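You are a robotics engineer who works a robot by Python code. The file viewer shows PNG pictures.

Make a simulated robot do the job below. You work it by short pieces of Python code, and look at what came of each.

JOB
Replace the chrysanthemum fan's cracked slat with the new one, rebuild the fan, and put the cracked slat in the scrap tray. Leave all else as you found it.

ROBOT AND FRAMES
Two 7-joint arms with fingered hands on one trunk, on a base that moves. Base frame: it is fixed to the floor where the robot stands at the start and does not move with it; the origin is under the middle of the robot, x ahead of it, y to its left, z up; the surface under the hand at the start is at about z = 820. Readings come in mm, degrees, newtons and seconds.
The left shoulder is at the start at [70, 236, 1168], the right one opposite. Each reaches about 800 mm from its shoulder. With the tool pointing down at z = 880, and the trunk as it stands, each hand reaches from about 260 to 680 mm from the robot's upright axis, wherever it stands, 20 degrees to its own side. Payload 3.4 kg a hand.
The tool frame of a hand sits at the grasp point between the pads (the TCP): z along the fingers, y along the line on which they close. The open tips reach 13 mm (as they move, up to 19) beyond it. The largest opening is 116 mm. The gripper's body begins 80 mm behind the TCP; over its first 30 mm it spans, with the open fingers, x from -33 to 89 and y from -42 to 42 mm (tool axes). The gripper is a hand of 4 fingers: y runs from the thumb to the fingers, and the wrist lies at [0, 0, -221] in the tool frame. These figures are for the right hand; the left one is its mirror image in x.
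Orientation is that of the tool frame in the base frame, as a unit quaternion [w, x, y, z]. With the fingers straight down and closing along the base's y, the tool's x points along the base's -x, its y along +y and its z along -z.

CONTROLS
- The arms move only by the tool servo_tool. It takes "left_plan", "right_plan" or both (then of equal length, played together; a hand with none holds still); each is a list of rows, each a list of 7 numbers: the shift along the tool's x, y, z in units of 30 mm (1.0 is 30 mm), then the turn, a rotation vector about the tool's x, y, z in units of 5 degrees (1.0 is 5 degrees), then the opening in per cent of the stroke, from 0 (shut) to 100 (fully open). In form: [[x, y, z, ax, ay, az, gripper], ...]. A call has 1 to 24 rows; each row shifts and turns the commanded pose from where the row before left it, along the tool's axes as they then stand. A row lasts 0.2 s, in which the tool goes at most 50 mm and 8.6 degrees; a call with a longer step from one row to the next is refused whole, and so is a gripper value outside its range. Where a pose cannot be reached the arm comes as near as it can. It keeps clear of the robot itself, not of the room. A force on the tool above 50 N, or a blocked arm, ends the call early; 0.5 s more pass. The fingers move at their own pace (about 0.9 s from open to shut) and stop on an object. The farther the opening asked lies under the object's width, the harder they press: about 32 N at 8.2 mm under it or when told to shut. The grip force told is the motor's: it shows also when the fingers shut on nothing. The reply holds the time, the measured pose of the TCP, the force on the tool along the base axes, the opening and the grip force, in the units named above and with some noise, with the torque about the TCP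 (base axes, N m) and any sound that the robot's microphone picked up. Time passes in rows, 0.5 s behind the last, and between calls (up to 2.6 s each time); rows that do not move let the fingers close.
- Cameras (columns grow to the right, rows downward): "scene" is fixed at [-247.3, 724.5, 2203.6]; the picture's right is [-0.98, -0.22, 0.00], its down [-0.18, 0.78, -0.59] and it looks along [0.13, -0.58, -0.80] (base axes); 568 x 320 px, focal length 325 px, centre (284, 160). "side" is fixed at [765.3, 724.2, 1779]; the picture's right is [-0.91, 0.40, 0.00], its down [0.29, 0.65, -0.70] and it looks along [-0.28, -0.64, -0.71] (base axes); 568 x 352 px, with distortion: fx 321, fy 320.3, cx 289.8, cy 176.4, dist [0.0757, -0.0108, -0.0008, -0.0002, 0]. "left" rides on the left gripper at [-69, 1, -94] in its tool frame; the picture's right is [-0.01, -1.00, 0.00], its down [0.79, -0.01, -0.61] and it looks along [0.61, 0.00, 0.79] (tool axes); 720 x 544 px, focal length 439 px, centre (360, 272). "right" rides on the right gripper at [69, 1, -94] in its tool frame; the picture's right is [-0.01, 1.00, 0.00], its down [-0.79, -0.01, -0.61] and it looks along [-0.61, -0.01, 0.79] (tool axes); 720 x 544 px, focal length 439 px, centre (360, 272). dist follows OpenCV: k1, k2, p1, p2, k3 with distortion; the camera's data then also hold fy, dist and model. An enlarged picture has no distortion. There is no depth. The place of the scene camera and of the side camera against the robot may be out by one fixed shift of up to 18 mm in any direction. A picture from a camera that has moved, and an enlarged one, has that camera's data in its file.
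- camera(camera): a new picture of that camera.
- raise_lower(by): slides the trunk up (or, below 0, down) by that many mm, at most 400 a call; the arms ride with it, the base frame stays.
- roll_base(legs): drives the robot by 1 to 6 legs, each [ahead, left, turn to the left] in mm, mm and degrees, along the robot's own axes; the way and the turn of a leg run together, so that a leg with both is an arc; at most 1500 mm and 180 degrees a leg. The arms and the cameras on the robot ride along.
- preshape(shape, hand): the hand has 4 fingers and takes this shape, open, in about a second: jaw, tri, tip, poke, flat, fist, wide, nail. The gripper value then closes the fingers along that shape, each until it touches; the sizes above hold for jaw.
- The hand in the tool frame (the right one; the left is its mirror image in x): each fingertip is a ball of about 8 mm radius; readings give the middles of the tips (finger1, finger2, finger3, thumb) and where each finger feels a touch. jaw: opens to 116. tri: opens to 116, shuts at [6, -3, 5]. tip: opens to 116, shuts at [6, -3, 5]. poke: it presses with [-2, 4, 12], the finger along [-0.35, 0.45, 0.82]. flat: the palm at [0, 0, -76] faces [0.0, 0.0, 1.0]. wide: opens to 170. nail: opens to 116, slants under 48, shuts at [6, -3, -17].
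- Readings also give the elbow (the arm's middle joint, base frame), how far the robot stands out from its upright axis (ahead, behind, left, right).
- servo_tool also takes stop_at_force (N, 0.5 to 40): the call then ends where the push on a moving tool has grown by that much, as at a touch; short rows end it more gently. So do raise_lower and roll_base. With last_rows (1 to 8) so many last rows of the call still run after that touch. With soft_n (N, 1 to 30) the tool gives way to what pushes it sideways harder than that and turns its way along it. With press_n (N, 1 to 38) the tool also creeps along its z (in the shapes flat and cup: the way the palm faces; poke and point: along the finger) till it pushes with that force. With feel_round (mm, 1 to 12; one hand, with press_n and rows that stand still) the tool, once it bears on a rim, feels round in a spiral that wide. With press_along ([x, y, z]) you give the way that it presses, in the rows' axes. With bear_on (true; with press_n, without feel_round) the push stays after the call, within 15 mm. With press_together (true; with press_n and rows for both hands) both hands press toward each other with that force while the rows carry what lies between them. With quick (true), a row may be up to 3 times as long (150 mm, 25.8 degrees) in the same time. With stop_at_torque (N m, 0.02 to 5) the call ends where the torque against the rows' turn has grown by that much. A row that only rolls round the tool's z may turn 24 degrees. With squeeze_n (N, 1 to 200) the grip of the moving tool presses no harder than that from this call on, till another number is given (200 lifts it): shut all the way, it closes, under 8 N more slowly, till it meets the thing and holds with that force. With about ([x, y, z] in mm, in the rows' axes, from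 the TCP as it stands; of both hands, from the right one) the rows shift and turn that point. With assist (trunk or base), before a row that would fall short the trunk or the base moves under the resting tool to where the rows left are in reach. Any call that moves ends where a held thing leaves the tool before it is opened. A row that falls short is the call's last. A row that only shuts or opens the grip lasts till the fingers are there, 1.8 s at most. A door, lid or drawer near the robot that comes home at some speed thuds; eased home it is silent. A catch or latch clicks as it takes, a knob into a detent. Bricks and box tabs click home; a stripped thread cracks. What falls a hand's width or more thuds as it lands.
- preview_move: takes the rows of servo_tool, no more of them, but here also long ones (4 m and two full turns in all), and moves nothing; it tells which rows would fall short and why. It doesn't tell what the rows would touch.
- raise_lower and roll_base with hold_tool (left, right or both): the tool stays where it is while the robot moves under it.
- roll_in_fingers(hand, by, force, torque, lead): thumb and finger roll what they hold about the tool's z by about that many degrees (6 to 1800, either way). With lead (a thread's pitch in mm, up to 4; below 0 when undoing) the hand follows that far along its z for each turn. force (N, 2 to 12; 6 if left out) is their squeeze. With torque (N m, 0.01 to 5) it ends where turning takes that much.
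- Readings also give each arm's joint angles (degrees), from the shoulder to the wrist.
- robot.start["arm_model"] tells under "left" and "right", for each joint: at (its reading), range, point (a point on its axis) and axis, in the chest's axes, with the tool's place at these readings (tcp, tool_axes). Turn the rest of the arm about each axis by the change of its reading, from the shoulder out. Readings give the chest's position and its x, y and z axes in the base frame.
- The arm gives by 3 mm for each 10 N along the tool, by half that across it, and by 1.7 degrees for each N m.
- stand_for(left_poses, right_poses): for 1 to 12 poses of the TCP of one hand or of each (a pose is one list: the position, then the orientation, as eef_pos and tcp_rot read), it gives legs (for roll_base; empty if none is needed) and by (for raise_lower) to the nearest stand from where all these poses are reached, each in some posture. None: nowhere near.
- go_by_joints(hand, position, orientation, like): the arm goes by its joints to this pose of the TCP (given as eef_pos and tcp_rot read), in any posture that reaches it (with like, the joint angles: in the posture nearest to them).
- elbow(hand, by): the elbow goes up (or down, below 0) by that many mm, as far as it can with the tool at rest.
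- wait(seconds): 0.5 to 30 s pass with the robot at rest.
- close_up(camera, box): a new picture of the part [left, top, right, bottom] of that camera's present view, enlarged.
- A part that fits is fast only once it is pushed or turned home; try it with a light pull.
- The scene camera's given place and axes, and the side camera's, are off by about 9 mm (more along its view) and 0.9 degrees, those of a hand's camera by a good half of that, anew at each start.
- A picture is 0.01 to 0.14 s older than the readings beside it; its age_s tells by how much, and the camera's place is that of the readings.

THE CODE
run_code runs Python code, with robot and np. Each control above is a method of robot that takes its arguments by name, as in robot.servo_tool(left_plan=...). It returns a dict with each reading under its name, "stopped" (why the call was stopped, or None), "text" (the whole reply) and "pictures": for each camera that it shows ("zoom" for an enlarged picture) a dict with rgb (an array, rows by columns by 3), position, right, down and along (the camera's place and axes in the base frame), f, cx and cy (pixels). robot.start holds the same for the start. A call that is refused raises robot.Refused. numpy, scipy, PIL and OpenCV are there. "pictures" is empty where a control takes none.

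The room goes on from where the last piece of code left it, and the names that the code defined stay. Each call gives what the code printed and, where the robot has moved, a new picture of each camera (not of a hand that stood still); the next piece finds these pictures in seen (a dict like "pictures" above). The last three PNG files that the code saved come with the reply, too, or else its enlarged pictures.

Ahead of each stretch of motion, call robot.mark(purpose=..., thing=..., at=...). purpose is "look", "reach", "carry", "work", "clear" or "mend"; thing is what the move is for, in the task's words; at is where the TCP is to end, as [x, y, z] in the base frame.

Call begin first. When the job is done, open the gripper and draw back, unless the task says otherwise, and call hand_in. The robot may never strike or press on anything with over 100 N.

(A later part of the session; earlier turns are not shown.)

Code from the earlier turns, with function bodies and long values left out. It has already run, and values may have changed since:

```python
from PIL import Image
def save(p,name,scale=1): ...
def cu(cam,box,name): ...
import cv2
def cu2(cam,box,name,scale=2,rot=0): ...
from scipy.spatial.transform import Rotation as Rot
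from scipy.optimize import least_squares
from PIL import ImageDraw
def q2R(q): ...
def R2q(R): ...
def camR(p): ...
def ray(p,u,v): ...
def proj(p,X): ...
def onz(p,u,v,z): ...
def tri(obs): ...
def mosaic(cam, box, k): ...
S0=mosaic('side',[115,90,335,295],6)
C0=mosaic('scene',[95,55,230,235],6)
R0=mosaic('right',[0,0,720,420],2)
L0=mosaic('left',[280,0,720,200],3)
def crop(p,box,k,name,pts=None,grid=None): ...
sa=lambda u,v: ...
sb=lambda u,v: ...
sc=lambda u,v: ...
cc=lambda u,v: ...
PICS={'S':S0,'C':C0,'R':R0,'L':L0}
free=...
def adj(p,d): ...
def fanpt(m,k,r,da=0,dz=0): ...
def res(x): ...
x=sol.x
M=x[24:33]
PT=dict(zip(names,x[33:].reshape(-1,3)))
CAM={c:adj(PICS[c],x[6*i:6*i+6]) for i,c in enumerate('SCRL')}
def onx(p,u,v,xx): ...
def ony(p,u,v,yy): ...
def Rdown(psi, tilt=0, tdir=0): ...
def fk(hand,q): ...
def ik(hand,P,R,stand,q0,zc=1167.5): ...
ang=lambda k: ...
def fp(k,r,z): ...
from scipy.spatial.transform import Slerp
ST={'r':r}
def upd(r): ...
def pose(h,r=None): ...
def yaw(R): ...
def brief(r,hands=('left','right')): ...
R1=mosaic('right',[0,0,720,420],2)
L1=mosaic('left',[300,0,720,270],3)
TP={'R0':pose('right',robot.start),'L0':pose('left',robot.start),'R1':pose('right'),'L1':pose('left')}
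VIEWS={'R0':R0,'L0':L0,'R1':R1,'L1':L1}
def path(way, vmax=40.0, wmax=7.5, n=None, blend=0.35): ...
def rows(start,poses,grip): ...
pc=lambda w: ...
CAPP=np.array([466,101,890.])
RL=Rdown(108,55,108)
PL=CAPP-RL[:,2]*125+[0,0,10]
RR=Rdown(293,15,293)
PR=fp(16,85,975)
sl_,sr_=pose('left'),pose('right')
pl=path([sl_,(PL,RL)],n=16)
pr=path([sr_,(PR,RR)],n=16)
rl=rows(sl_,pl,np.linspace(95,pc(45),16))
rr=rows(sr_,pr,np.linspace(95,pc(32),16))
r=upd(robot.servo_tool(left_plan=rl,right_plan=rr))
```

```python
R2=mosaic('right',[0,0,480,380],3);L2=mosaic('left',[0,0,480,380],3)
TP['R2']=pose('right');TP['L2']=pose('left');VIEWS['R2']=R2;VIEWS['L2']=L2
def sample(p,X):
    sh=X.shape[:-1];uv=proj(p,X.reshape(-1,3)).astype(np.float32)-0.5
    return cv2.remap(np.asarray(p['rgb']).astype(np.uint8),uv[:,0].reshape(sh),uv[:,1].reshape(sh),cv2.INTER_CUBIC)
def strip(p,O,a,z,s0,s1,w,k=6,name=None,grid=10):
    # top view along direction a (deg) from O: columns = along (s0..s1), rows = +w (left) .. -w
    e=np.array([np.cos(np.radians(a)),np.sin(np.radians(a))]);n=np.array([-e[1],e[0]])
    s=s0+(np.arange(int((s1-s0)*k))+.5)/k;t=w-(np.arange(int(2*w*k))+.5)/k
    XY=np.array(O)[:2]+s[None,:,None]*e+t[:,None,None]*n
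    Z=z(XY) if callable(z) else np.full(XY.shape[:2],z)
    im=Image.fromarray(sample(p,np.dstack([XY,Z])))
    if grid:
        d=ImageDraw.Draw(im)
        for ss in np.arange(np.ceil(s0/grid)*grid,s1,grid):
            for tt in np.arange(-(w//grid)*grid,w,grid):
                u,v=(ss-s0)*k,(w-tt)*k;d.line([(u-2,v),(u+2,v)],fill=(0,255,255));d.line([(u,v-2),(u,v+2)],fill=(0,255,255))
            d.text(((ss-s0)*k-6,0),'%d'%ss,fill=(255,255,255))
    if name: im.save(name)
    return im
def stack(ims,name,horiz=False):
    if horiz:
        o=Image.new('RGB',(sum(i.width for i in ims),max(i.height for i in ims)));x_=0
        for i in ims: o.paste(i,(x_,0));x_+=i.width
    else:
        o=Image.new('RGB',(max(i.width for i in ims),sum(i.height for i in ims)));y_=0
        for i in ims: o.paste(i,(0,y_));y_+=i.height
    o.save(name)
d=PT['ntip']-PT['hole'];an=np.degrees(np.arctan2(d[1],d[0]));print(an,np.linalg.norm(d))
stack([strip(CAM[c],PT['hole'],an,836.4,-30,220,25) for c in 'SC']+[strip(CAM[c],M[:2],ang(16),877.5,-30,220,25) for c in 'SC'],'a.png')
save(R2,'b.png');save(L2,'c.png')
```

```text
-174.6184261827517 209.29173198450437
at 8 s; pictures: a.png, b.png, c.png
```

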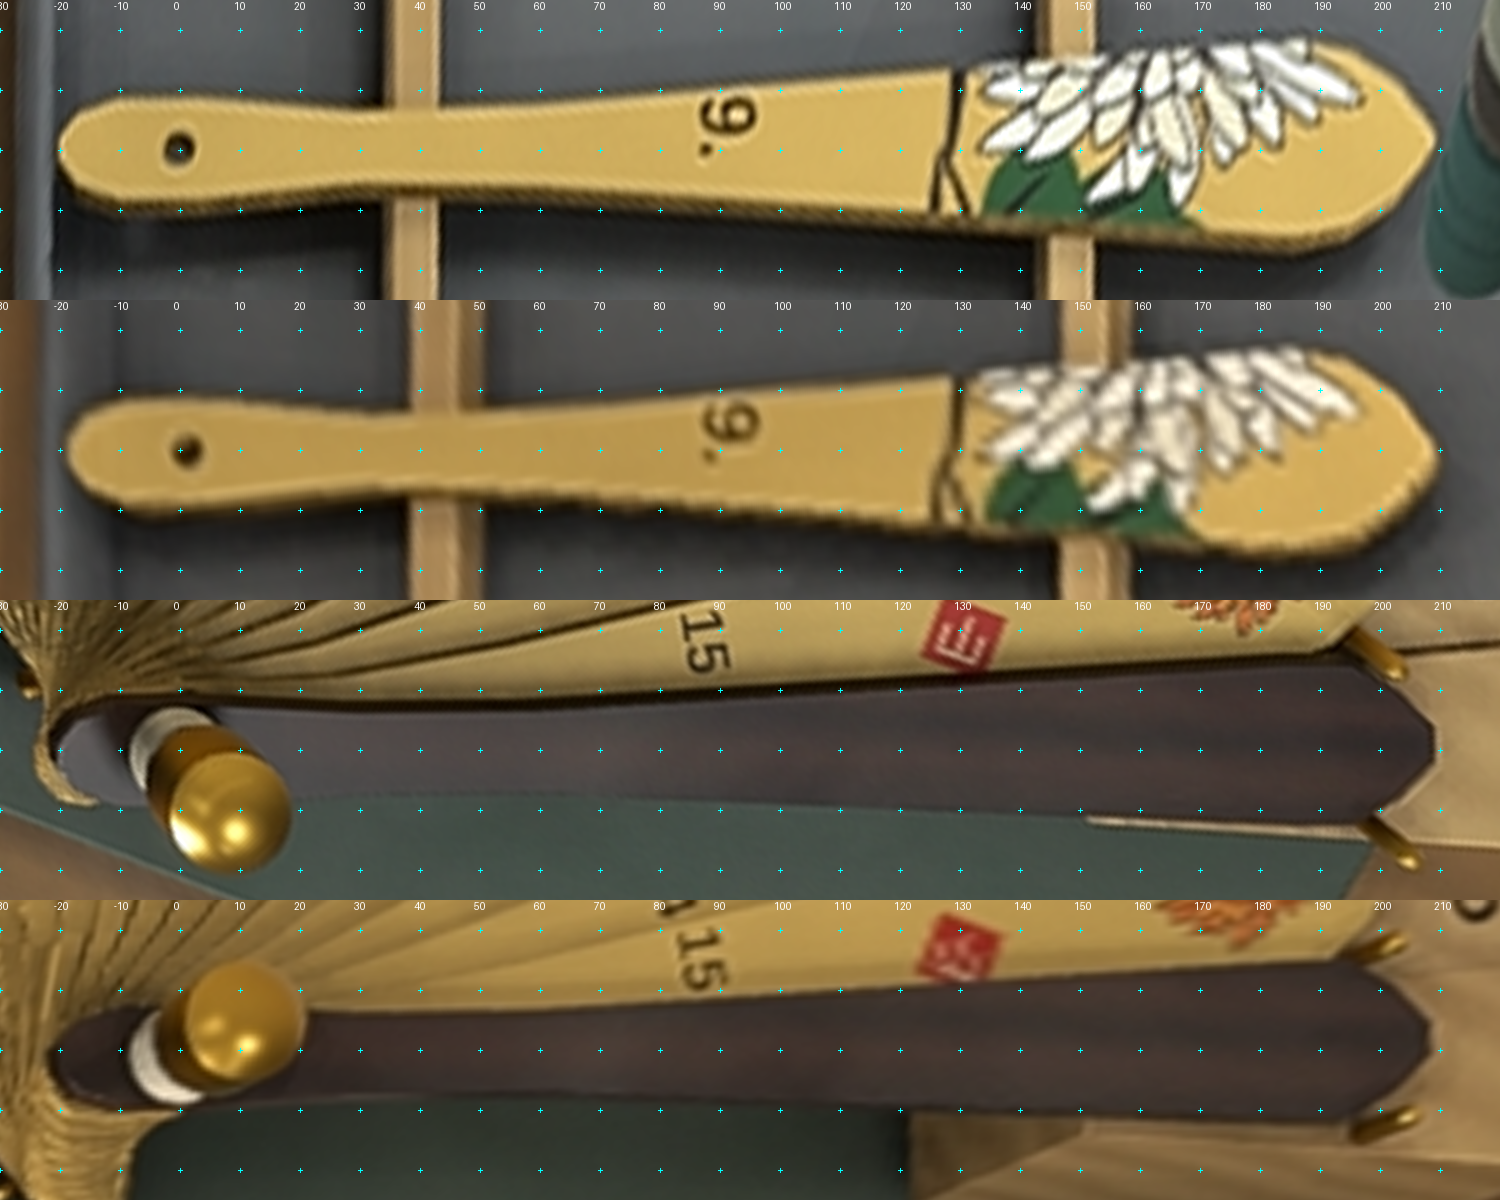

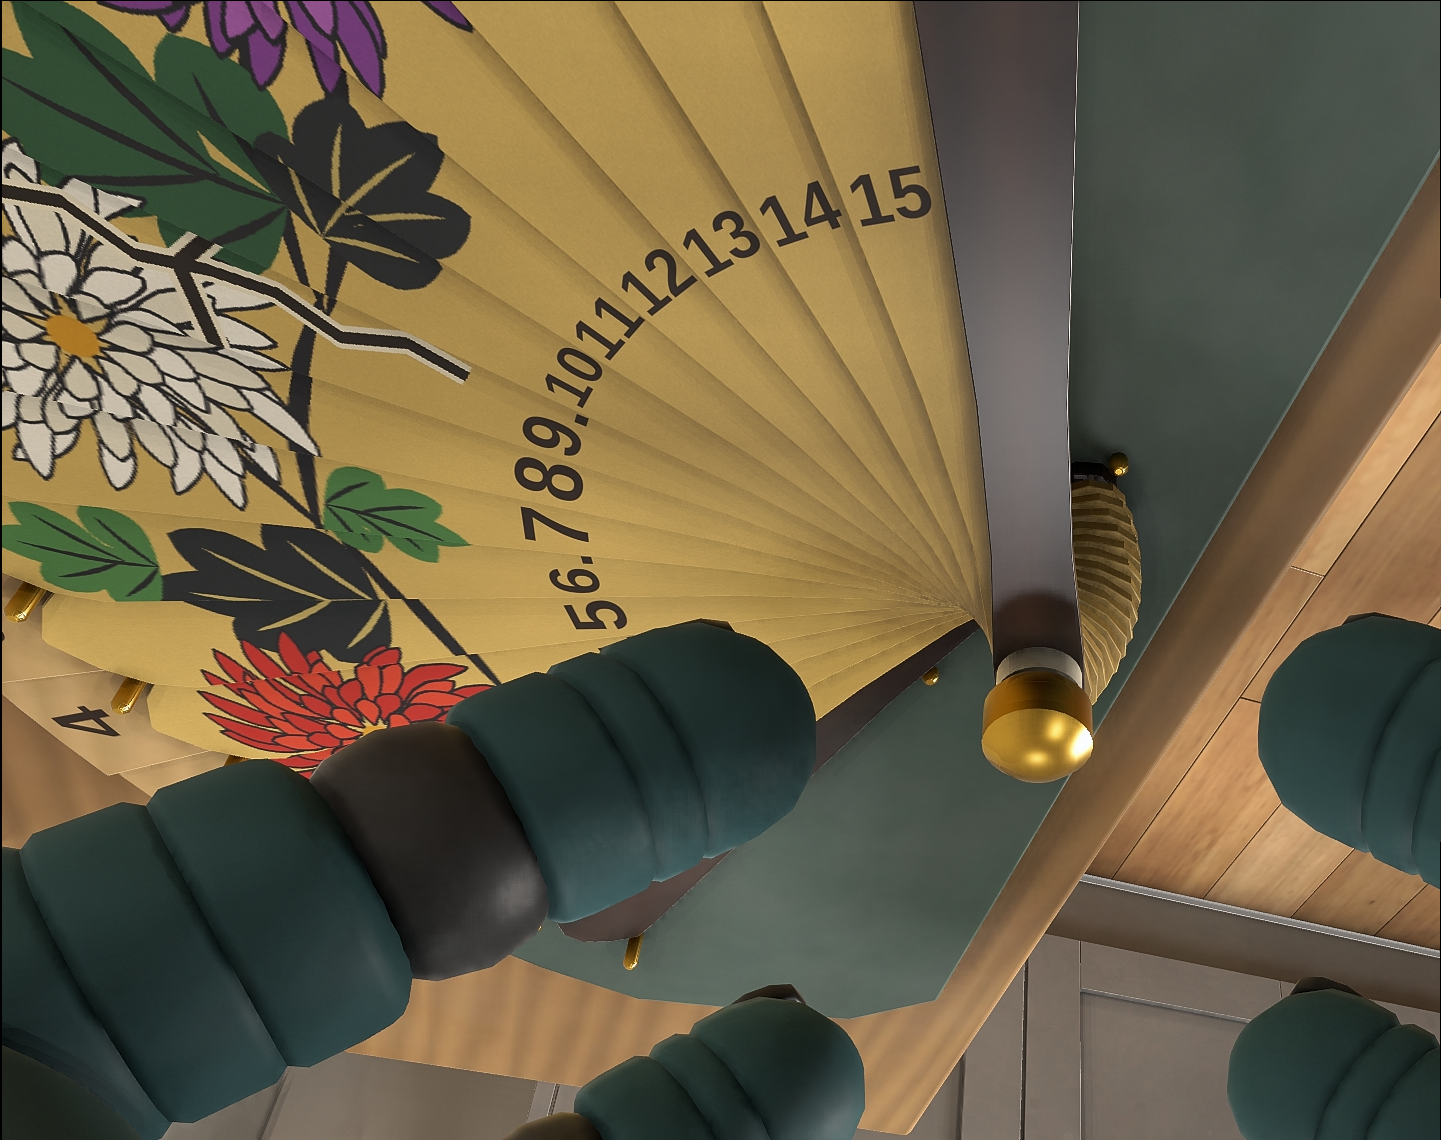

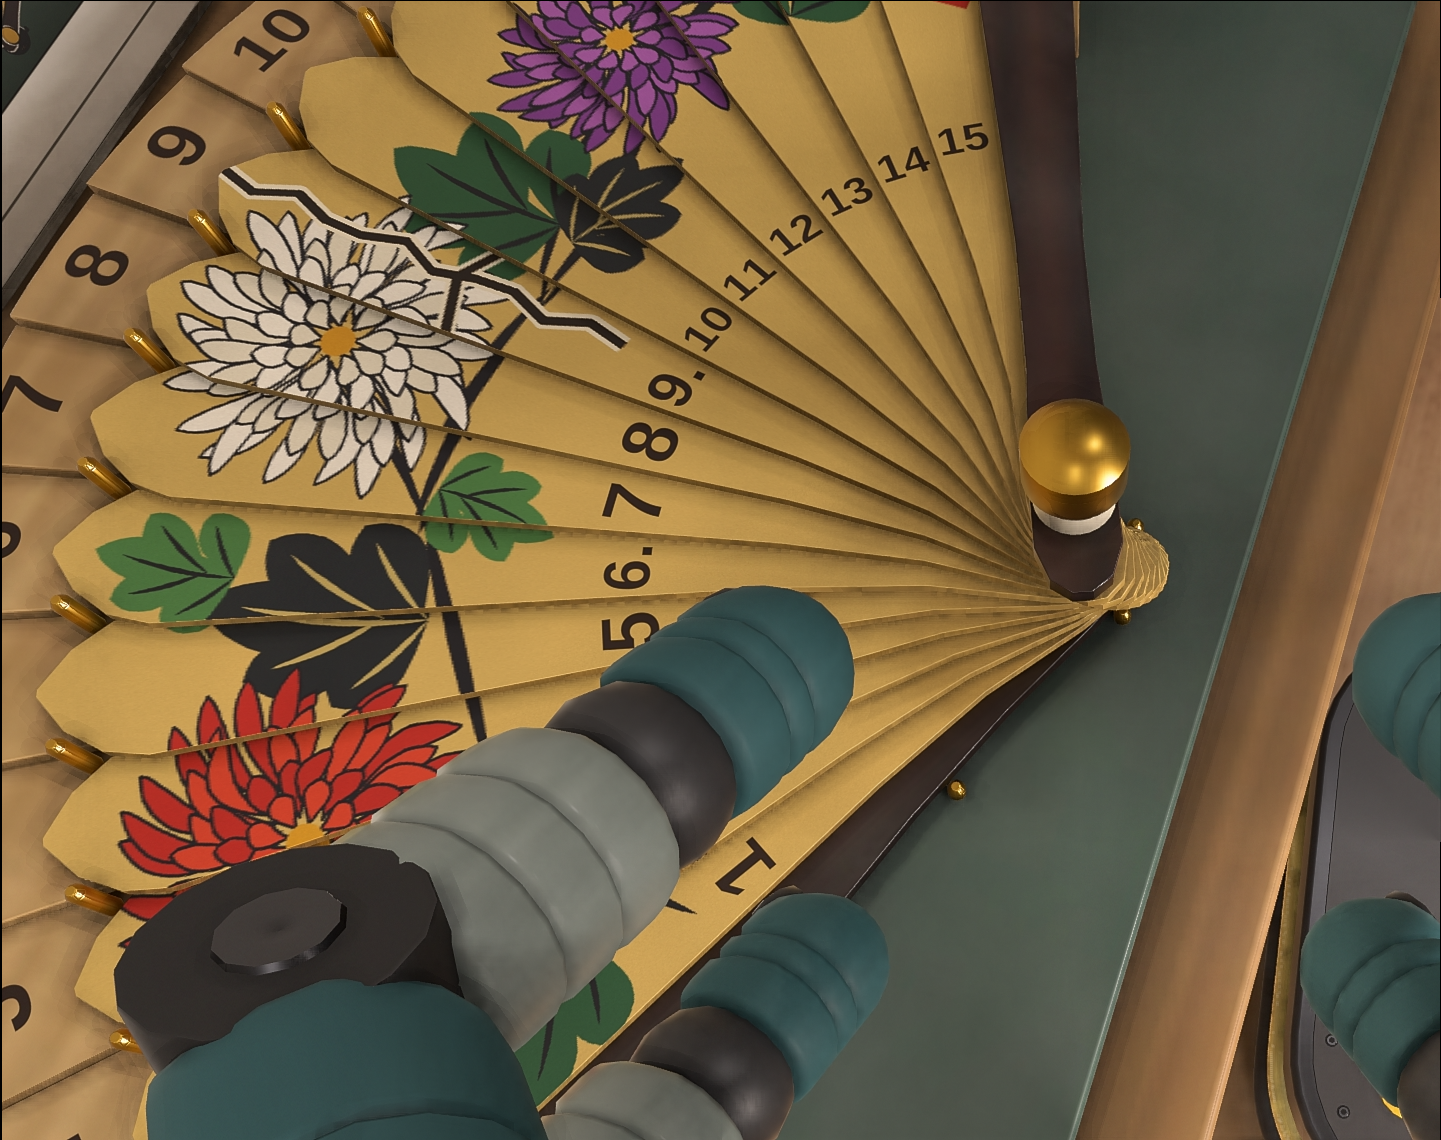

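```python
OS=np.array([-20.3,-17,-10,0,10,30,60,100,128,185,192,200,208.2]);OW=np.array([1.5,5.5,8.5,8.5,8,6,7,10,12,16,15,10,1])
GS=np.array([-20.3,-17,-10,0,10,30,60,195,208.2]);GW=np.array([1.5,5.5,8.7,8.7,8.3,6.8,7,13,3])
FAN=dict(P=np.array([466.3,100.7]),z8=856.3,t=2.56,a8=1.14,da=-8.53)
def slat_id(XY,top=16,margin=0.0):
    K=np.full(XY.shape[:-1],-1)
    for k in range(0,top+1):
        a=np.radians(FAN['a8']+FAN['da']*(k-8));d=XY-FAN['P']
        s=d[...,0]*np.cos(a)+d[...,1]*np.sin(a);t=-d[...,0]*np.sin(a)+d[...,1]*np.cos(a)
        w=np.interp(s,*((GS,GW) if k in(0,16) else (OS,OW)),left=-9,right=-9)
        K[np.abs(t)<w+margin]=k
    return K
def zk(k): return FAN['z8']+FAN['t']*(k-8)
def height(XY,top=16):
    K=slat_id(XY,top);d=XY-FAN['P'];rr=np.hypot(d[...,0],d[...,1]);kk=np.round((np.degrees(np.arctan2(d[...,1],d[...,0]))-FAN['a8'])/FAN['da']+8)
    Z=np.full(K.shape,zk(0)-4.0);j=(rr>150)&(rr<236)&(kk>=1)&(kk<=16);Z[j]=zk(kk[j]-1)
    Z[K>=0]=zk(K[K>=0]);Z[K==16]+=1.5
    return Z
# calibration state: corrections in the camera's own frame (mm, deg)
CAL={c:np.zeros(6) for c in 'SCRL'}
def cal(p,c,d=None):
    d=CAL[c] if d is None else d
    q=dict(p);Rc=camR(p);U,_,Vt=np.linalg.svd(Rc);Rc=U@Vt
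    q['position']=np.array(p['position'],float)+Rc.T@d[:3]
    Rn=Rot.from_rotvec(np.radians(d[3:6])).as_matrix()@Rc
    q['right'],q['down'],q['along']=Rn;return q
for i,c in enumerate('SC'):
    p=PICS[c];Rc=camR(p);CAL[c]=np.r_[Rc@x[6*i:6*i+3],np.degrees(Rot.from_matrix(camR(CAM[c])@Rc.T).as_rotvec())]
VIEWS['S0']=S0;VIEWS['C0']=C0
def ortho(p,x0,x1,y0,y1,k=3,z=height):
    xs=x1-(np.arange(int((x1-x0)*k))+.5)/k;ys=y1-(np.arange(int((y1-y0)*k))+.5)/k
    XY=np.dstack(np.meshgrid(xs,ys,indexing='ij'));Z=z(XY) if callable(z) else np.full(XY.shape[:2],z)
    return sample(p,np.dstack([XY,Z]))
ims=[Image.fromarray(ortho(cal(VIEWS[n],n[0]),440,710,-130,330,1.6)) for n in ['S0','L1','L2','R2','R0','R1']]
o=Image.new('RGB',(ims[0].width*2,ims[0].height*3))
for i,im in enumerate(ims): o.paste(im,((i%2)*im.width,(i//2)*im.height))
o.save('a.png')
cu2('side',[240,140,290,195],'b.png',2);cu2('scene',[125,130,185,185],'c.png',2)
for n in ['R1','R2','L2']:
    P,R=TP[n];p=VIEWS[n];print(n,R.T@(np.array(p['position'])-P),(camR(p)@R).round(4).tolist())
```

```text
R1 [ 70.55   1.33 -93.25] [[-0.0118, 1.0, -0.0004], [-0.7939, -0.0096, -0.608], [-0.608, -0.0068, 0.7939]]
R2 [ 68.17  -1.49 -93.61] [[-0.0071, 1.0, -0.0016], [-0.7964, -0.0066, -0.6047], [-0.6047, -0.0032, 0.7964]]
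L2 [-69.44   1.44 -94.37] [[-0.0108, -1.0, -0.0002], [0.7936, -0.0085, -0.6084], [0.6084, -0.0067, 0.7936]]
at 8 s; pictures: a.png, b.png, c.png
```

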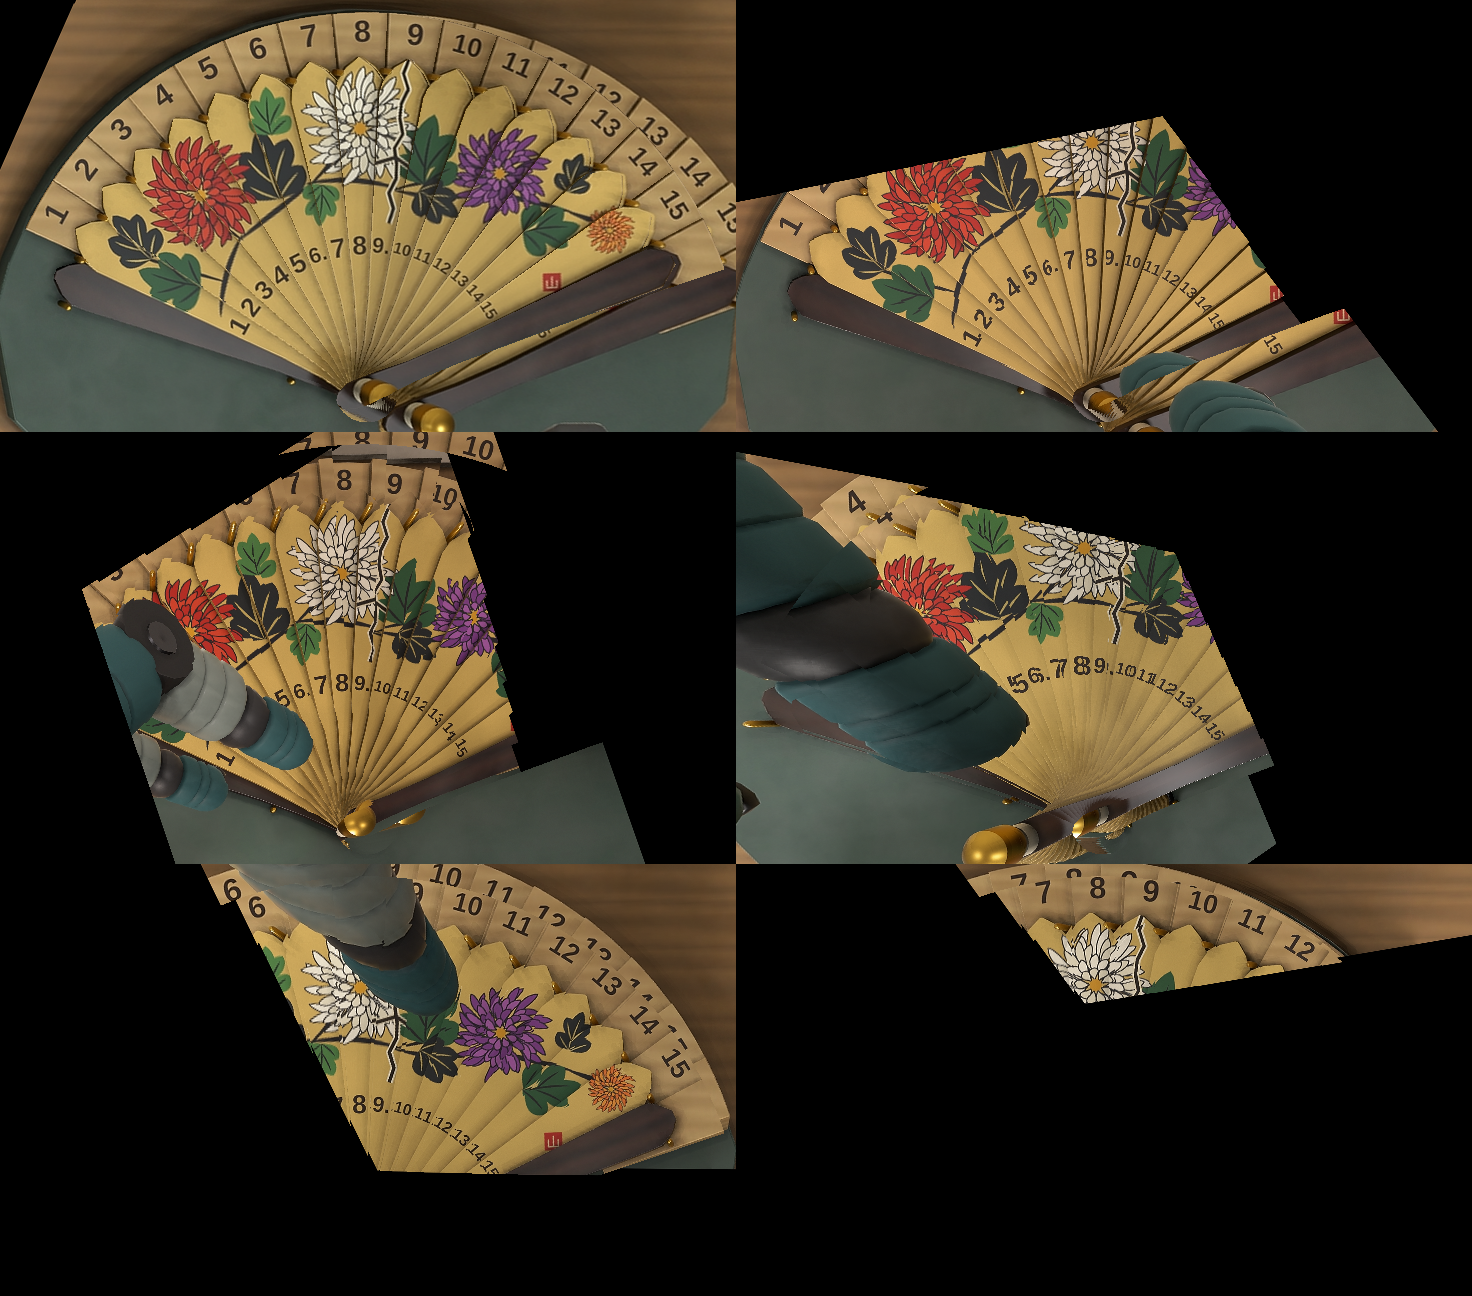

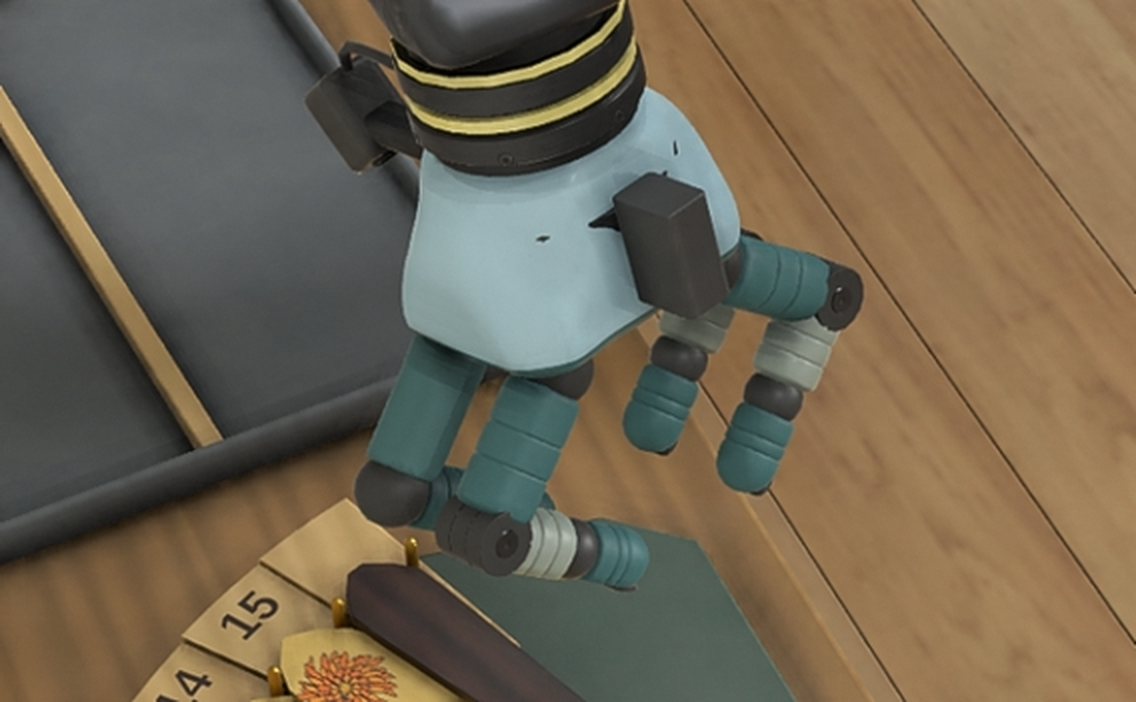

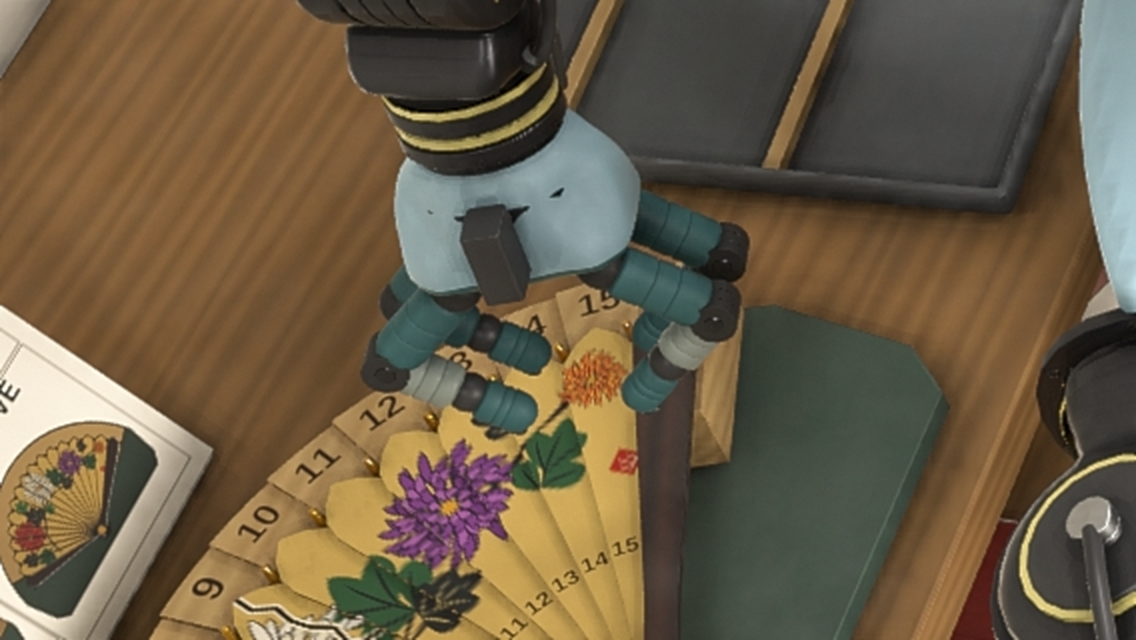

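```python
def hsm(XY):
    d=XY-FAN['P'];rr=np.hypot(d[...,0],d[...,1]);kk=(np.degrees(np.arctan2(d[...,1],d[...,0]))-FAN['a8'])/FAN['da']+8
    w=np.interp(rr,OS,OW);kk=kk+np.where(rr<205,np.degrees(np.arctan2(np.minimum(w,np.interp(rr,[185,205],[16,16])),rr))/8.53-0.5,-1)
    return zk(np.clip(kk,0,16))
def gray(im): 
    im=im.astype(np.float32);g=0.5*im[...,0]+0.4*im[...,1]+0.1*im[...,2];return g
def patch(p,c,half,k,z):
    t=(np.arange(-half*k,half*k+1))/k
    XY=np.dstack(np.meshgrid(c[0]+t,c[1]+t,indexing='ij'));Z=z(XY) if callable(z) else np.full(XY.shape[:2],z)
    return sample(p,np.dstack([XY,Z]))
def ncc(T,I,k):
    T=cv2.GaussianBlur(T.astype(np.float32),(0,0),0.25*k);I=cv2.GaussianBlur(I.astype(np.float32),(0,0),0.25*k)
    m=cv2.matchTemplate(I,T,cv2.TM_CCOEFF_NORMED);i,j=np.unravel_index(np.argmax(m),m.shape)
    if i in(0,m.shape[0]-1) or j in(0,m.shape[1]-1): return None,0
    di=0.5*(m[i-1,j]-m[i+1,j])/(m[i-1,j]-2*m[i,j]+m[i+1,j]);dj=0.5*(m[i,j-1]-m[i,j+1])/(m[i,j-1]-2*m[i,j]+m[i,j+1])
    return np.array([i+di-(m.shape[0]-1)/2,j+dj-(m.shape[1]-1)/2])/k,m[i,j]
def inside(p,X,m=8):
    uv=proj(p,X);h,w=p['rgb'].shape[:2];c=(np.atleast_2d(X)-p['position'])@camR(p)[2]
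    return bool(np.all((uv[:,0]>m)&(uv[:,0]<w-m)&(uv[:,1]>m)&(uv[:,1]<h-m)&(c>20)))
def match_coarse():
    obs=[];pts=[]
    ref=cal(S0,'S')
    for k in np.arange(1,15.1,1):
        for rr in (88,130,150,170,190,222):
            a=np.radians(FAN['a8']+FAN['da']*(k-8));c=FAN['P']+rr*np.array([np.cos(a),np.sin(a)])
            X=np.r_[c,hsm(c[None])[0]];T=patch(ref,c,11,2,hsm);o=[('S0',*proj(ref,X)[0])]
            if gray(T).std()<14: continue
            for n in VIEWS:
                if n=='S0': continue
                p=cal(VIEWS[n],n[0])
                if not inside(p,X): continue
                d,s=ncc(T,patch(p,c,11+18,2,hsm),2)
                if s>0.72:
                    c2=c+d;o.append((n,*proj(p,np.r_[c2,hsm(c2[None])[0]])[0]))
            if len(o)>2: pts.append(X);obs.append(o)
    return pts,obs
pts,obs=match_coarse()
from collections import Counter
print(len(pts),Counter(n for o in obs for n,_,_ in o))
man={'cap':[('S0',*sa(1268,628)[1:]),('C0',*cc(813,725)[1:]),('L0',1014,346),('R2',1038,746),('L2',1075,447)],
'pinA':[('S0',*sa(1333,1012)[1:]),('C0',*cc(771,992)[1:]),('L0',746,244),('R2',931,677),('L2',956,790)],
'pinC':[('C0',*cc(943,770)[1:]),('R2',1119,464),('L2',1136,526)],
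'pinB':[('S0',*sb(1021,645)[1:]),('L0',229,40),('R2',631,963)],
'b1':[('S0',*sb(1414,528)[1:]),('L0',208,406),('R2',936,1000)],'b2':[('S0',*sb(1375,655)[1:]),('L0',130,327),('R2',849,1019)]}
for n in ['b3','b4','b5','jend','tray_fl','tray_nl','tray_nr','tray_fr','hole','ntip','red_fr','red_nr','rail1r','rail2r']: man[n]=[(c+'0',u,v) for c,u,v in free[n]]
from scipy.sparse import lil_matrix
def BA(obs,X0,wts=None,view_sd=(0.6,0.06),extra=None,verbose=True):
    vn=list(VIEWS);nv=len(vn);np_=len(obs)
    byv={n:[(i,u,v) for i,o in enumerate(obs) for m,u,v in o if m==n] for n in vn}
    byv={n:np.array(b) for n,b in byv.items() if len(b)}
    wts=np.ones(np_) if wts is None else np.asarray(wts)
    def cams(x): return {n:cal(VIEWS[n],n[0],x[6*'SCRL'.index(n[0]):][:6]+x[24+6*j:][:6]) for j,n in enumerate(vn)}
    def f(x,parts=False):
        cm=cams(x);X=x[24+6*nv:].reshape(-1,3);r=[];pp={}
        for n,b in byv.items():
            i=b[:,0].astype(int);dist=np.linalg.norm(X0[i]-VIEWS[n]['position'],axis=1)
            e=(proj(cm[n],X[i])-b[:,1:])*(dist/VIEWS[n]['f'])[:,None];pp[n]=e
            e=e*wts[i][:,None]/0.25;e=np.sign(e)*np.sqrt(2*(np.sqrt(1+e**2)-1));r.append(e.ravel())
        if parts: return pp
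        r.append(x[:24]/np.array([13,13,13,.7,.7,.7]*2+[3,3,3,.35,.35,.35]*2))
        r.append(x[24:24+6*nv]/np.tile([view_sd[0]]*3+[view_sd[1]]*3,nv))
        return np.concatenate(r)
    x0=np.r_[np.concatenate([CAL[c] for c in 'SCRL']),np.zeros(6*nv),X0.ravel()]
    J=lil_matrix((len(f(x0)),len(x0)),dtype=int);row=0
    for n,b in byv.items():
        ci='SCRL'.index(n[0]);j=vn.index(n)
        for i in b[:,0].astype(int):
            J[row:row+2,6*ci:6*ci+6]=1;J[row:row+2,24+6*j:30+6*j]=1;J[row:row+2,24+6*nv+3*i:24+6*nv+3*i+3]=1;row+=2
    for i in range(24+6*nv): J[row+i,i]=1
    from scipy.optimize._numdiff import approx_derivative,group_columns
    J=J.tocsr();grp=group_columns(J)
    s=least_squares(f,x0,jac=lambda x:approx_derivative(f,x,method='2-point',abs_step=1e-4,sparsity=(J,grp)).toarray(),max_nfev=40,x_scale='jac')
    pp=f(s.x,True)
    if verbose:
        print('cal',s.x[:24].reshape(4,6));print({n:(len(e),round(float(np.median(np.linalg.norm(e,axis=1))),2)) for n,e in pp.items()})
        print({n:s.x[24+6*j:][:6].round(2).tolist() for j,n in enumerate(vn)})
    return s.x[:24].reshape(4,6),{n:s.x[24+6*j:][:6] for j,n in enumerate(vn)},s.x[24+6*nv:].reshape(-1,3),s
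allobs=list(man.values())+obs
Xi=np.array([tri([(cal(VIEWS[n],n[0]),u,v) for n,u,v in o])[0] for o in man.values()]+pts)
import time;t0=time.time()
cs,vd,X,s=BA(allobs,Xi,[0.6]*len(man)+[0.5]*len(obs));print(time.time()-t0)
for n,P in zip(man,X): print(n,P)
dd=X[len(man):]-np.array(pts);print(np.median(dd,0),dd.std(0))
```

```text
65 Counter({'S0': 65, 'C0': 62, 'L1': 34, 'L2': 31, 'R0': 24, 'R2': 9, 'R1': 6, 'L0': 2})
cal [[ 8.96  5.56  8.21  0.2  -0.67  0.14]
 [ 8.82  3.81  9.61  1.09  0.12 -0.73]
 [ 3.44 -1.87  1.18 -0.   -0.12 -0.13]
 [-1.1  -5.37 -8.86 -0.24 -0.21  0.25]]
{'R0': (26, 0.11), 'L0': (8, 0.27), 'R1': (6, 0.07), 'L1': (34, 0.09), 'R2': (15, 0.21), 'L2': (34, 0.13), 'S0': (84, 0.1), 'C0': (78, 0.1)}
{'R0': [0.06, 0.35, 0.07, 0.02, 0.01, -0.01], 'L0': [0.19, -0.43, -0.23, -0.03, -0.02, 0.01], 'R1': [-0.09, -0.27, -0.11, -0.01, -0.0, 0.01], 'L1': [-0.3, 0.15, 0.11, 0.02, 0.01, 0.01], 'R2': [0.17, -0.16, 0.09, -0.0, -0.01, -0.0], 'L2': [0.07, 0.06, -0.24, 0.0, 0.0, -0.02], 'S0': [0.02, 0.01, 0.02, 0.0, -0.0, 0.0], 'C0': [0.02, 0.01, 0.02, 0.01, 0.0, -0.01]}
1.8717937469482422
cap [468.18 103.97 891.79]
pinA [476.61 153.75 834.31]
pinC [460.4   82.28 834.02]
pinB [523.89 296.07 842.14]
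b1 [428.48 301.22 831.57]
b2 [451.13 324.32 831.33]
b3 [518.68 336.8  832.11]
b4 [439.77 -95.95 833.68]
b5 [ 463.11 -118.48  830.88]
jend [ 543.87 -119.78  872.67]
tray_fl [ 736.3  -178.59  833.73]
tray_nl [ 451.27 -209.58  826.8 ]
tray_nr [ 507.99 -815.67  833.4 ]
tray_fr [ 791.43 -783.29  836.97]
hole [ 737.77 -448.88  835.66]
ntip [ 529.42 -469.19  834.21]
red_fr [ 934.48 -792.33  846.77]
red_nr [ 837.65 -803.01  844.9 ]
rail1r [ 727.64 -787.56  833.79]
rail2r [ 618.3  -795.63  835.2 ]
[ 2.96  3.8  -0.79] [0.5  0.67 0.84]
at 8 s; pictures: none, as the robot has not moved
```

```python
for c,v in zip('SCRL',cs): CAL[c]=v.copy()
FAN['P']=X[0,:2].copy();FAN['z8']-=0.8
MAN=dict(zip(man,X))
r=upd(robot.wait(seconds=0.5));brief(r)
for n,h in [('R2','right'),('L2','left')]:
    p=robot.camera(camera=h)['pictures'][h];P,R=pose(h);print(n,R.T@(np.array(p['position'])-P),(camR(p)@R).round(4).tolist(),np.array(p['position'])-VIEWS[n]['position'])
Rf=mosaic('right',[0,100,720,460],2);Lf=mosaic('left',[0,100,720,460],2)
def draw_balls(p,cs_,name,rad=8):
    im=Image.fromarray(p['rgb']);d=ImageDraw.Draw(im)
    for c in cs_:
        v=c-p['position'];D=np.linalg.norm(v);v/=D;a=np.cross(v,[0.3,0.5,0.8]);a/=np.linalg.norm(a);b=np.cross(v,a)
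        th=np.linspace(0,2*np.pi,60);rr=rad*np.sqrt(1-(rad/D)**2)
        uv=proj(p,c-v*rad**2/D+rr*(np.cos(th)[:,None]*a+np.sin(th)[:,None]*b))
        for u,w in uv: d.ellipse([u-1,w-1,u+1,w+1],fill=(255,0,0))
    im.save(name)
for p,h,c,nm in [(Rf,'right','R','a.png'),(Lf,'left','L','b.png')]:
    P,R=pose(h);draw_balls(cal(p,c),[P+R@np.array(t) for t in r[h+'_fingertips']],nm)
```

```text
t 8.9 stopped None
  left [435.5 196.8 972.4] yaw 108.60 z [0.257, -0.78, -0.571] F [0.4, -0.5, 0.1] T [0.01, 0.0, 0.01] w 46.2 g 0.2
    tips [[-19.2, 31.4, 3.7], [18.6, 30.1, 4.5], [18.9, -31.1, 4.0], [-19.0, -30.8, 4.2]] q [72.7, 100.2, -88.2, 128.3, 139.0, -51.9, 10.3]
  right [497.4  20.3 975.4] yaw -66.95 z [-0.101, 0.243, -0.965] F [-0.1, -0.4, -0.3] T [-0.04, 0.0, 0.02] w 31.1 g 0.1
    tips [[18.9, 23.8, -17.1], [-19.2, 24.1, -17.1], [-18.8, -24.2, -18.0], [18.5, -23.7, -16.8]] q [79.0, 23.7, -75.6, 109.0, -91.6, 88.1, 71.0]
  | left_mean force: [0.27, 0.01, -0.14]
  | right_mean force: [0.09, 0.1, -0.32]
R2 [ 68.16  -1.31 -93.59] [[-0.0087, 0.9999, -0.0017], [-0.7963, -0.0079, -0.6047], [-0.6047, -0.004, 0.7964]] [0.1 0.  0. ]
L2 [-69.43   1.51 -94.25] [[-0.0098, -0.9999, -0.0014], [0.7934, -0.007, -0.6087], [0.6087, -0.0071, 0.7934]] [ 0.   0.  -0.1]
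at 9 s; pictures: scene, side, a.png, b.png
```

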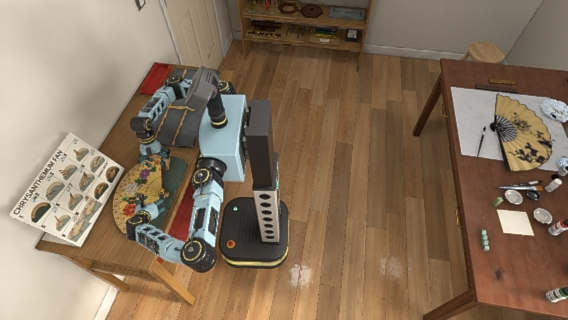

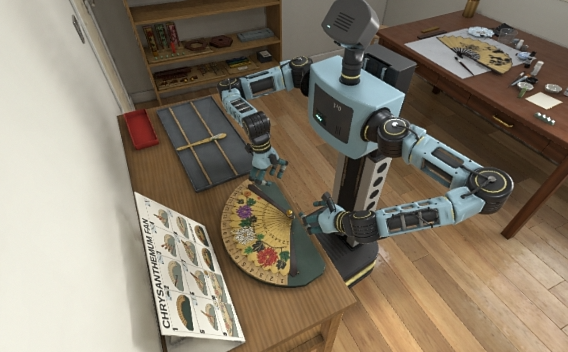

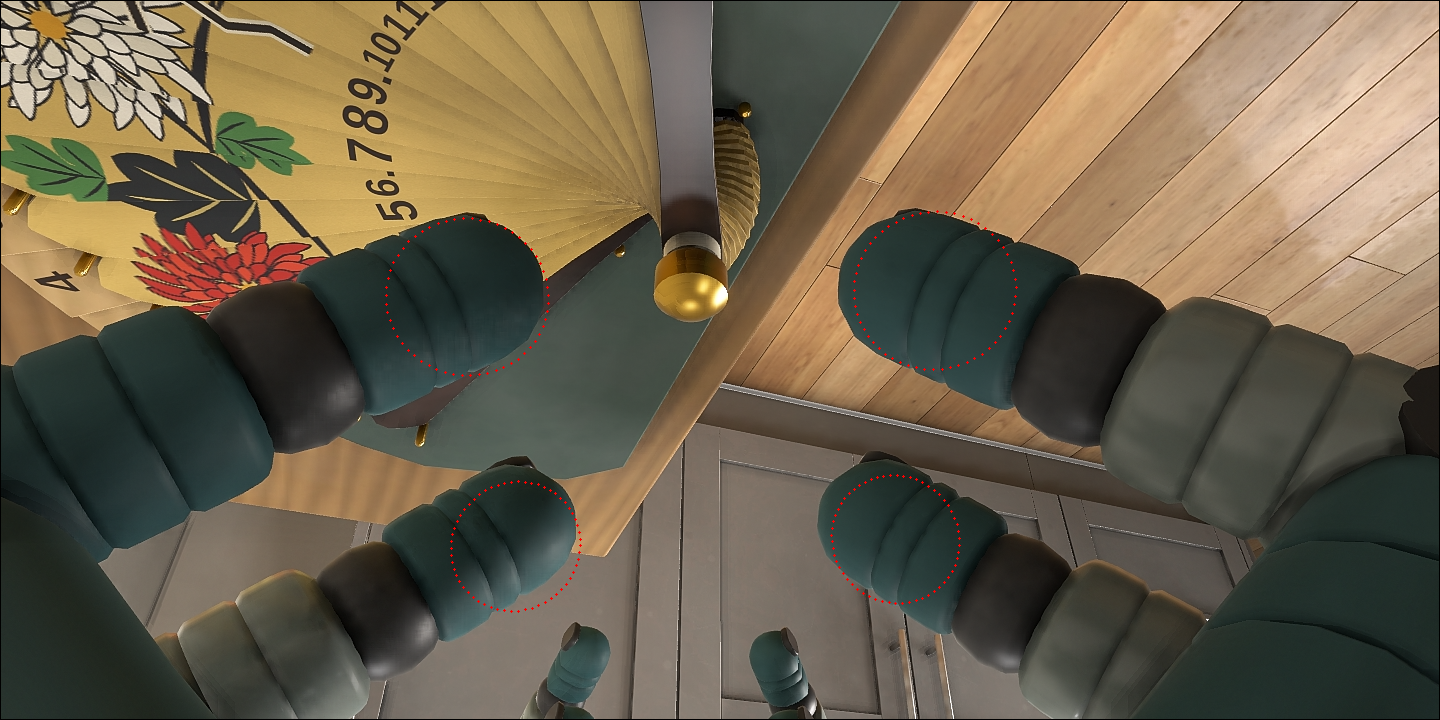

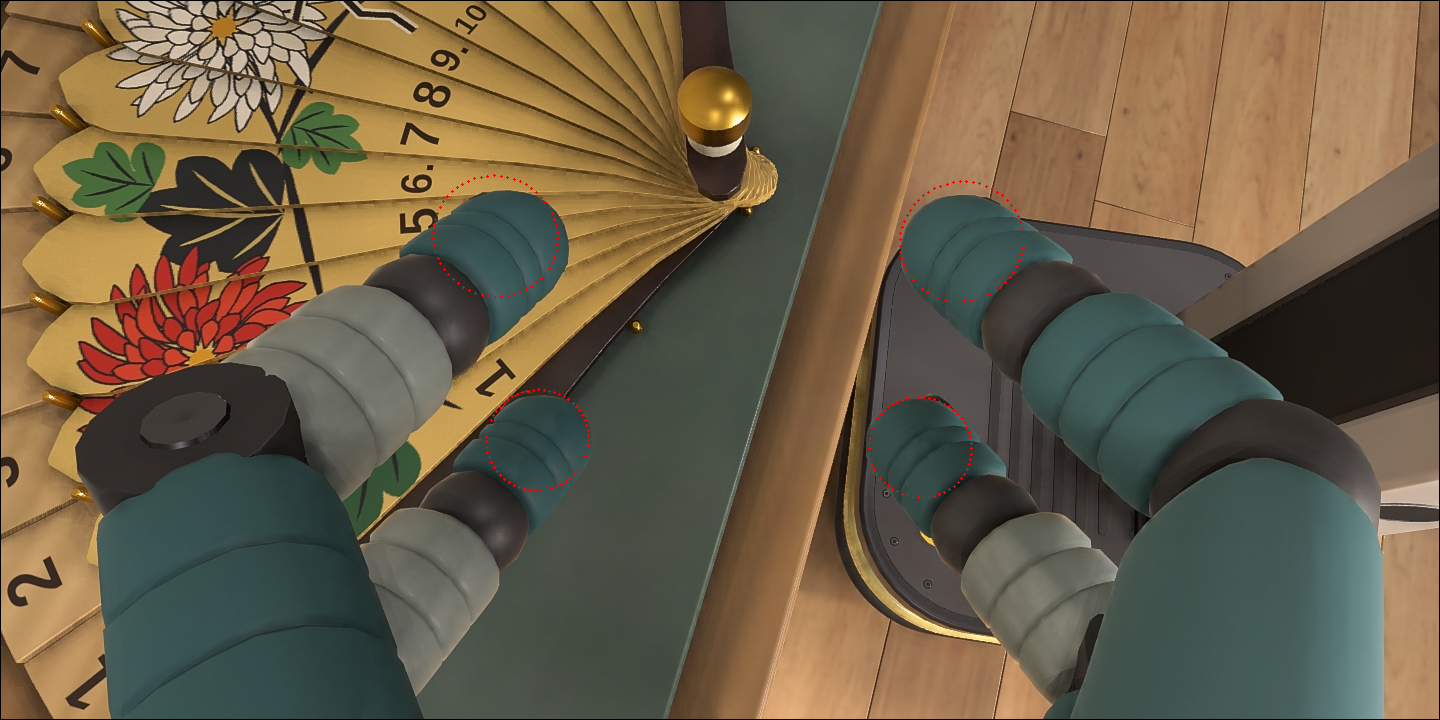

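```python
CN={'R':(np.array([69.3,1.3,-93.9]),np.array([[-0.0105,1,-0.0004],[-0.7939,-0.0085,-0.608],[-0.608,-0.0062,0.7939]])),
    'L':(np.array([-69.3,1.3,-93.9]),np.array([[-0.0105,-1,-0.0004],[0.7939,-0.0085,-0.608],[0.608,-0.0062,0.7939]]))}
for c in CN:
    U,_,Vt=np.linalg.svd(CN[c][1]);CN[c]=(CN[c][0],U@Vt)
def toolcam(p,c):
    q=dict(p);q['position']=CN[c][0];q['right'],q['down'],q['along']=CN[c][1];return q
def campose(p,c):
    U,_,Vt=np.linalg.svd(camR(p));R=(U@Vt).T@CN[c][1];return np.array(p['position'])-R@CN[c][0],R
from scipy.ndimage import map_coordinates
def tip_edges(p,c,tip,d0):
    q=cal(toolcam(p,c),c,d0);ctr=proj(q,np.array(tip))[0];D=np.linalg.norm(np.array(tip)-q['position']);rp=p['f']*8/D
    im=cv2.GaussianBlur(p['rgb'].astype(np.float32),(0,0),0.8)
    sl=np.radians(58 if tip[2]<-10 else (30 if abs(tip[1])<40 else 12))
    ax=np.array([0,-np.sign(tip[1])*np.sin(sl),np.cos(sl)]);dv=proj(q,np.array(tip)+ax)[0]-ctr;a0=np.arctan2(dv[1],dv[0])
    out=[]
    for a in a0+np.radians(np.linspace(-85,85,35)):
        rr=np.linspace(0.55*rp,1.6*rp,200);uv=ctr+rr[:,None]*[np.cos(a),np.sin(a)]
        col=np.stack([map_coordinates(im[...,j],[uv[:,1]-.5,uv[:,0]-.5],order=1) for j in range(3)],1)
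        tl=(np.minimum(col[:,1],col[:,2]+3)-col[:,0])/(col.sum(1)/3+8)
        m=np.where(tl<0.6*np.median(tl[:25]))[0]
        if len(m) and m[0]>10: out.append(uv[m[0]])
    return np.array(out)
TIPD={'R':[(Rf,ST['r']['right_fingertips']),(R0,robot.start['right_fingertips'])],'L':[(Lf,ST['r']['left_fingertips']),(robot.start['pictures']['left'],robot.start['left_fingertips'])]}
EDG={c:[(p,np.array(t),tip_edges(p,c,t,CAL[c])) for p,ts in TIPD[c] for t in ts] for c in 'RL'}
def tipres(c,d,rad):
    r=[]
    for p,t,e in EDG[c]:
        q=cal(toolcam(p,c),c,d);dirs=np.c_[(e[:,0]-p['cx'])/p['f'],(e[:,1]-p['cy'])/p['f'],np.ones(len(e))]@camR(q);dirs/=np.linalg.norm(dirs,axis=1)[:,None]
        r.append(np.linalg.norm(np.cross(t-q['position'],dirs),axis=1)-rad)
    return r
for c in 'RL':
    s=least_squares(lambda y:np.r_[np.concatenate(tipres(c,y[:6],y[6]))/0.8,y[3:6]/0.4,y[:3]/6],np.r_[CAL[c],8],loss='soft_l1',f_scale=0.5)
    print(c,s.x,[(len(e),round(float(np.median(e)),2),round(float(np.std(e)),2)) for e in tipres(c,s.x[:6],s.x[6])])
for n in ['R0','R1','R2','L0','L1','L2']:
    P,R=campose(VIEWS[n],n[0]);print(n,P,P-TP[n][0],np.degrees(Rot.from_matrix(R@TP[n][1].T).as_rotvec()))
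V_keep=dict(VIEWS);CAL_keep={c:v.copy() for c,v in CAL.items()}
print('given camera poses: cost',BA(allobs,X,[0.6]*len(man)+[0.5]*len(obs),view_sd=(0.3,0.05))[3].cost)
for n in TP:
    q=dict(VIEWS[n]);P,R=TP[n];q['position']=P+R@CN[n[0]][0];q['right'],q['down'],q['along']=CN[n[0]][1]@R.T;VIEWS[n]=q
print('poses from readings: cost',BA(allobs,X,[0.6]*len(man)+[0.5]*len(obs),view_sd=(0.3,0.05))[3].cost)
VIEWS=V_keep
```

```text
R [ 1.86 -2.32 -0.39  0.66 -0.36 -0.18  7.69] [(35, 0.04, 0.13), (35, 0.18, 0.27), (35, -0.24, 0.76), (35, 0.14, 0.23), (34, -0.42, 0.74), (35, 0.05, 0.51), (34, 0.12, 0.89), (31, -0.16, 0.31)]
L [ -3.56  -7.04 -12.53   0.12  -0.96  -0.08   7.53] [(35, 0.35, 0.25), (35, 0.18, 0.22), (35, 0.56, 0.23), (35, -0.05, 0.11), (34, -0.42, 1.04), (31, -0.13, 0.44), (35, -1.01, 0.63), (34, 0.11, 1.18)]
R0 [ 556.91 -115.15 1063.09] [-1.39 -0.15 -0.41] [-0.23  0.18  0.11]
R1 [ 696.77  -89.17 1062.75] [-1.23 -0.27 -0.65] [ 0.01  0.   -0.07]
R2 [499.11  22.05 975.05] [ 1.91  1.75 -0.35] [-0.23 -0.08  0.2 ]
L0 [ 488.5   292.89 1118.68] [ 0.8  -0.81  0.08] [-0.15  0.06 -0.15]
L1 [ 557.37  299.23 1118.8 ] [ 1.07 -1.47 -0.4 ] [-0.02 -0.02  0.1 ]
L2 [435.59 197.17 972.77] [-0.01  0.37  0.37] [0.02 0.03 0.  ]
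cal [[ 8.4   4.66  6.91  0.23 -0.7   0.13]
 [ 9.23  2.9   8.25  1.13  0.12 -0.75]
 [ 3.34 -1.47  0.77  0.02 -0.12 -0.17]
 [-1.25 -5.38 -9.72 -0.23 -0.18  0.24]]
{'R0': (26, 0.12), 'L0': (8, 0.26), 'R1': (6, 0.08), 'L1': (34, 0.08), 'R2': (15, 0.2), 'L2': (34, 0.14), 'S0': (84, 0.1), 'C0': (78, 0.1)}
{'R0': [0.05, 0.2, 0.04, 0.03, 0.0, -0.02], 'L0': [0.09, -0.19, -0.12, -0.04, -0.03, 0.01], 'R1': [-0.06, -0.15, -0.05, -0.02, 0.0, 0.02], 'L1': [-0.16, 0.11, 0.07, 0.03, 0.03, 0.01], 'R2': [0.04, -0.06, 0.02, -0.01, -0.01, -0.0], 'L2': [0.06, 0.02, -0.05, 0.0, -0.0, -0.02], 'S0': [0.0, 0.0, 0.0, 0.0, -0.0, 0.0], 'C0': [0.0, 0.0, 0.0, 0.01, 0.0, -0.0]}
given camera poses: cost 64.69098341738672
cal [[  9.63   4.35   3.76   0.21  -0.64   0.19]
 [ 10.86   2.3    3.12   1.09   0.1   -0.68]
 [  1.32  -1.88   0.71  -0.14  -0.27   0.02]
 [ -0.81  -5.17 -10.62  -0.24  -0.31   0.28]]
{'R0': (26, 0.11), 'L0': (8, 0.25), 'R1': (6, 0.12), 'L1': (34, 0.1), 'R2': (15, 0.24), 'L2': (34, 0.14), 'S0': (84, 0.1), 'C0': (78, 0.12)}
{'R0': [-0.2, -0.17, -0.07, -0.02, 0.04, 0.01], 'L0': [0.2, 0.01, -0.06, -0.01, -0.03, -0.03], 'R1': [0.13, 0.12, -0.02, 0.02, -0.02, -0.02], 'L1': [-0.03, -0.13, 0.04, -0.01, -0.0, 0.04], 'R2': [0.08, 0.03, 0.09, 0.01, -0.03, 0.0], 'L2': [-0.17, 0.07, -0.08, 0.01, 0.03, -0.0], 'S0': [0.01, 0.0, 0.0, 0.0, -0.0, 0.0], 'C0': [0.01, 0.0, 0.0, 0.01, 0.0, -0.0]}
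poses from readings: cost 67.63033774753843
at 9 s; pictures: none, as the robot has not moved
```

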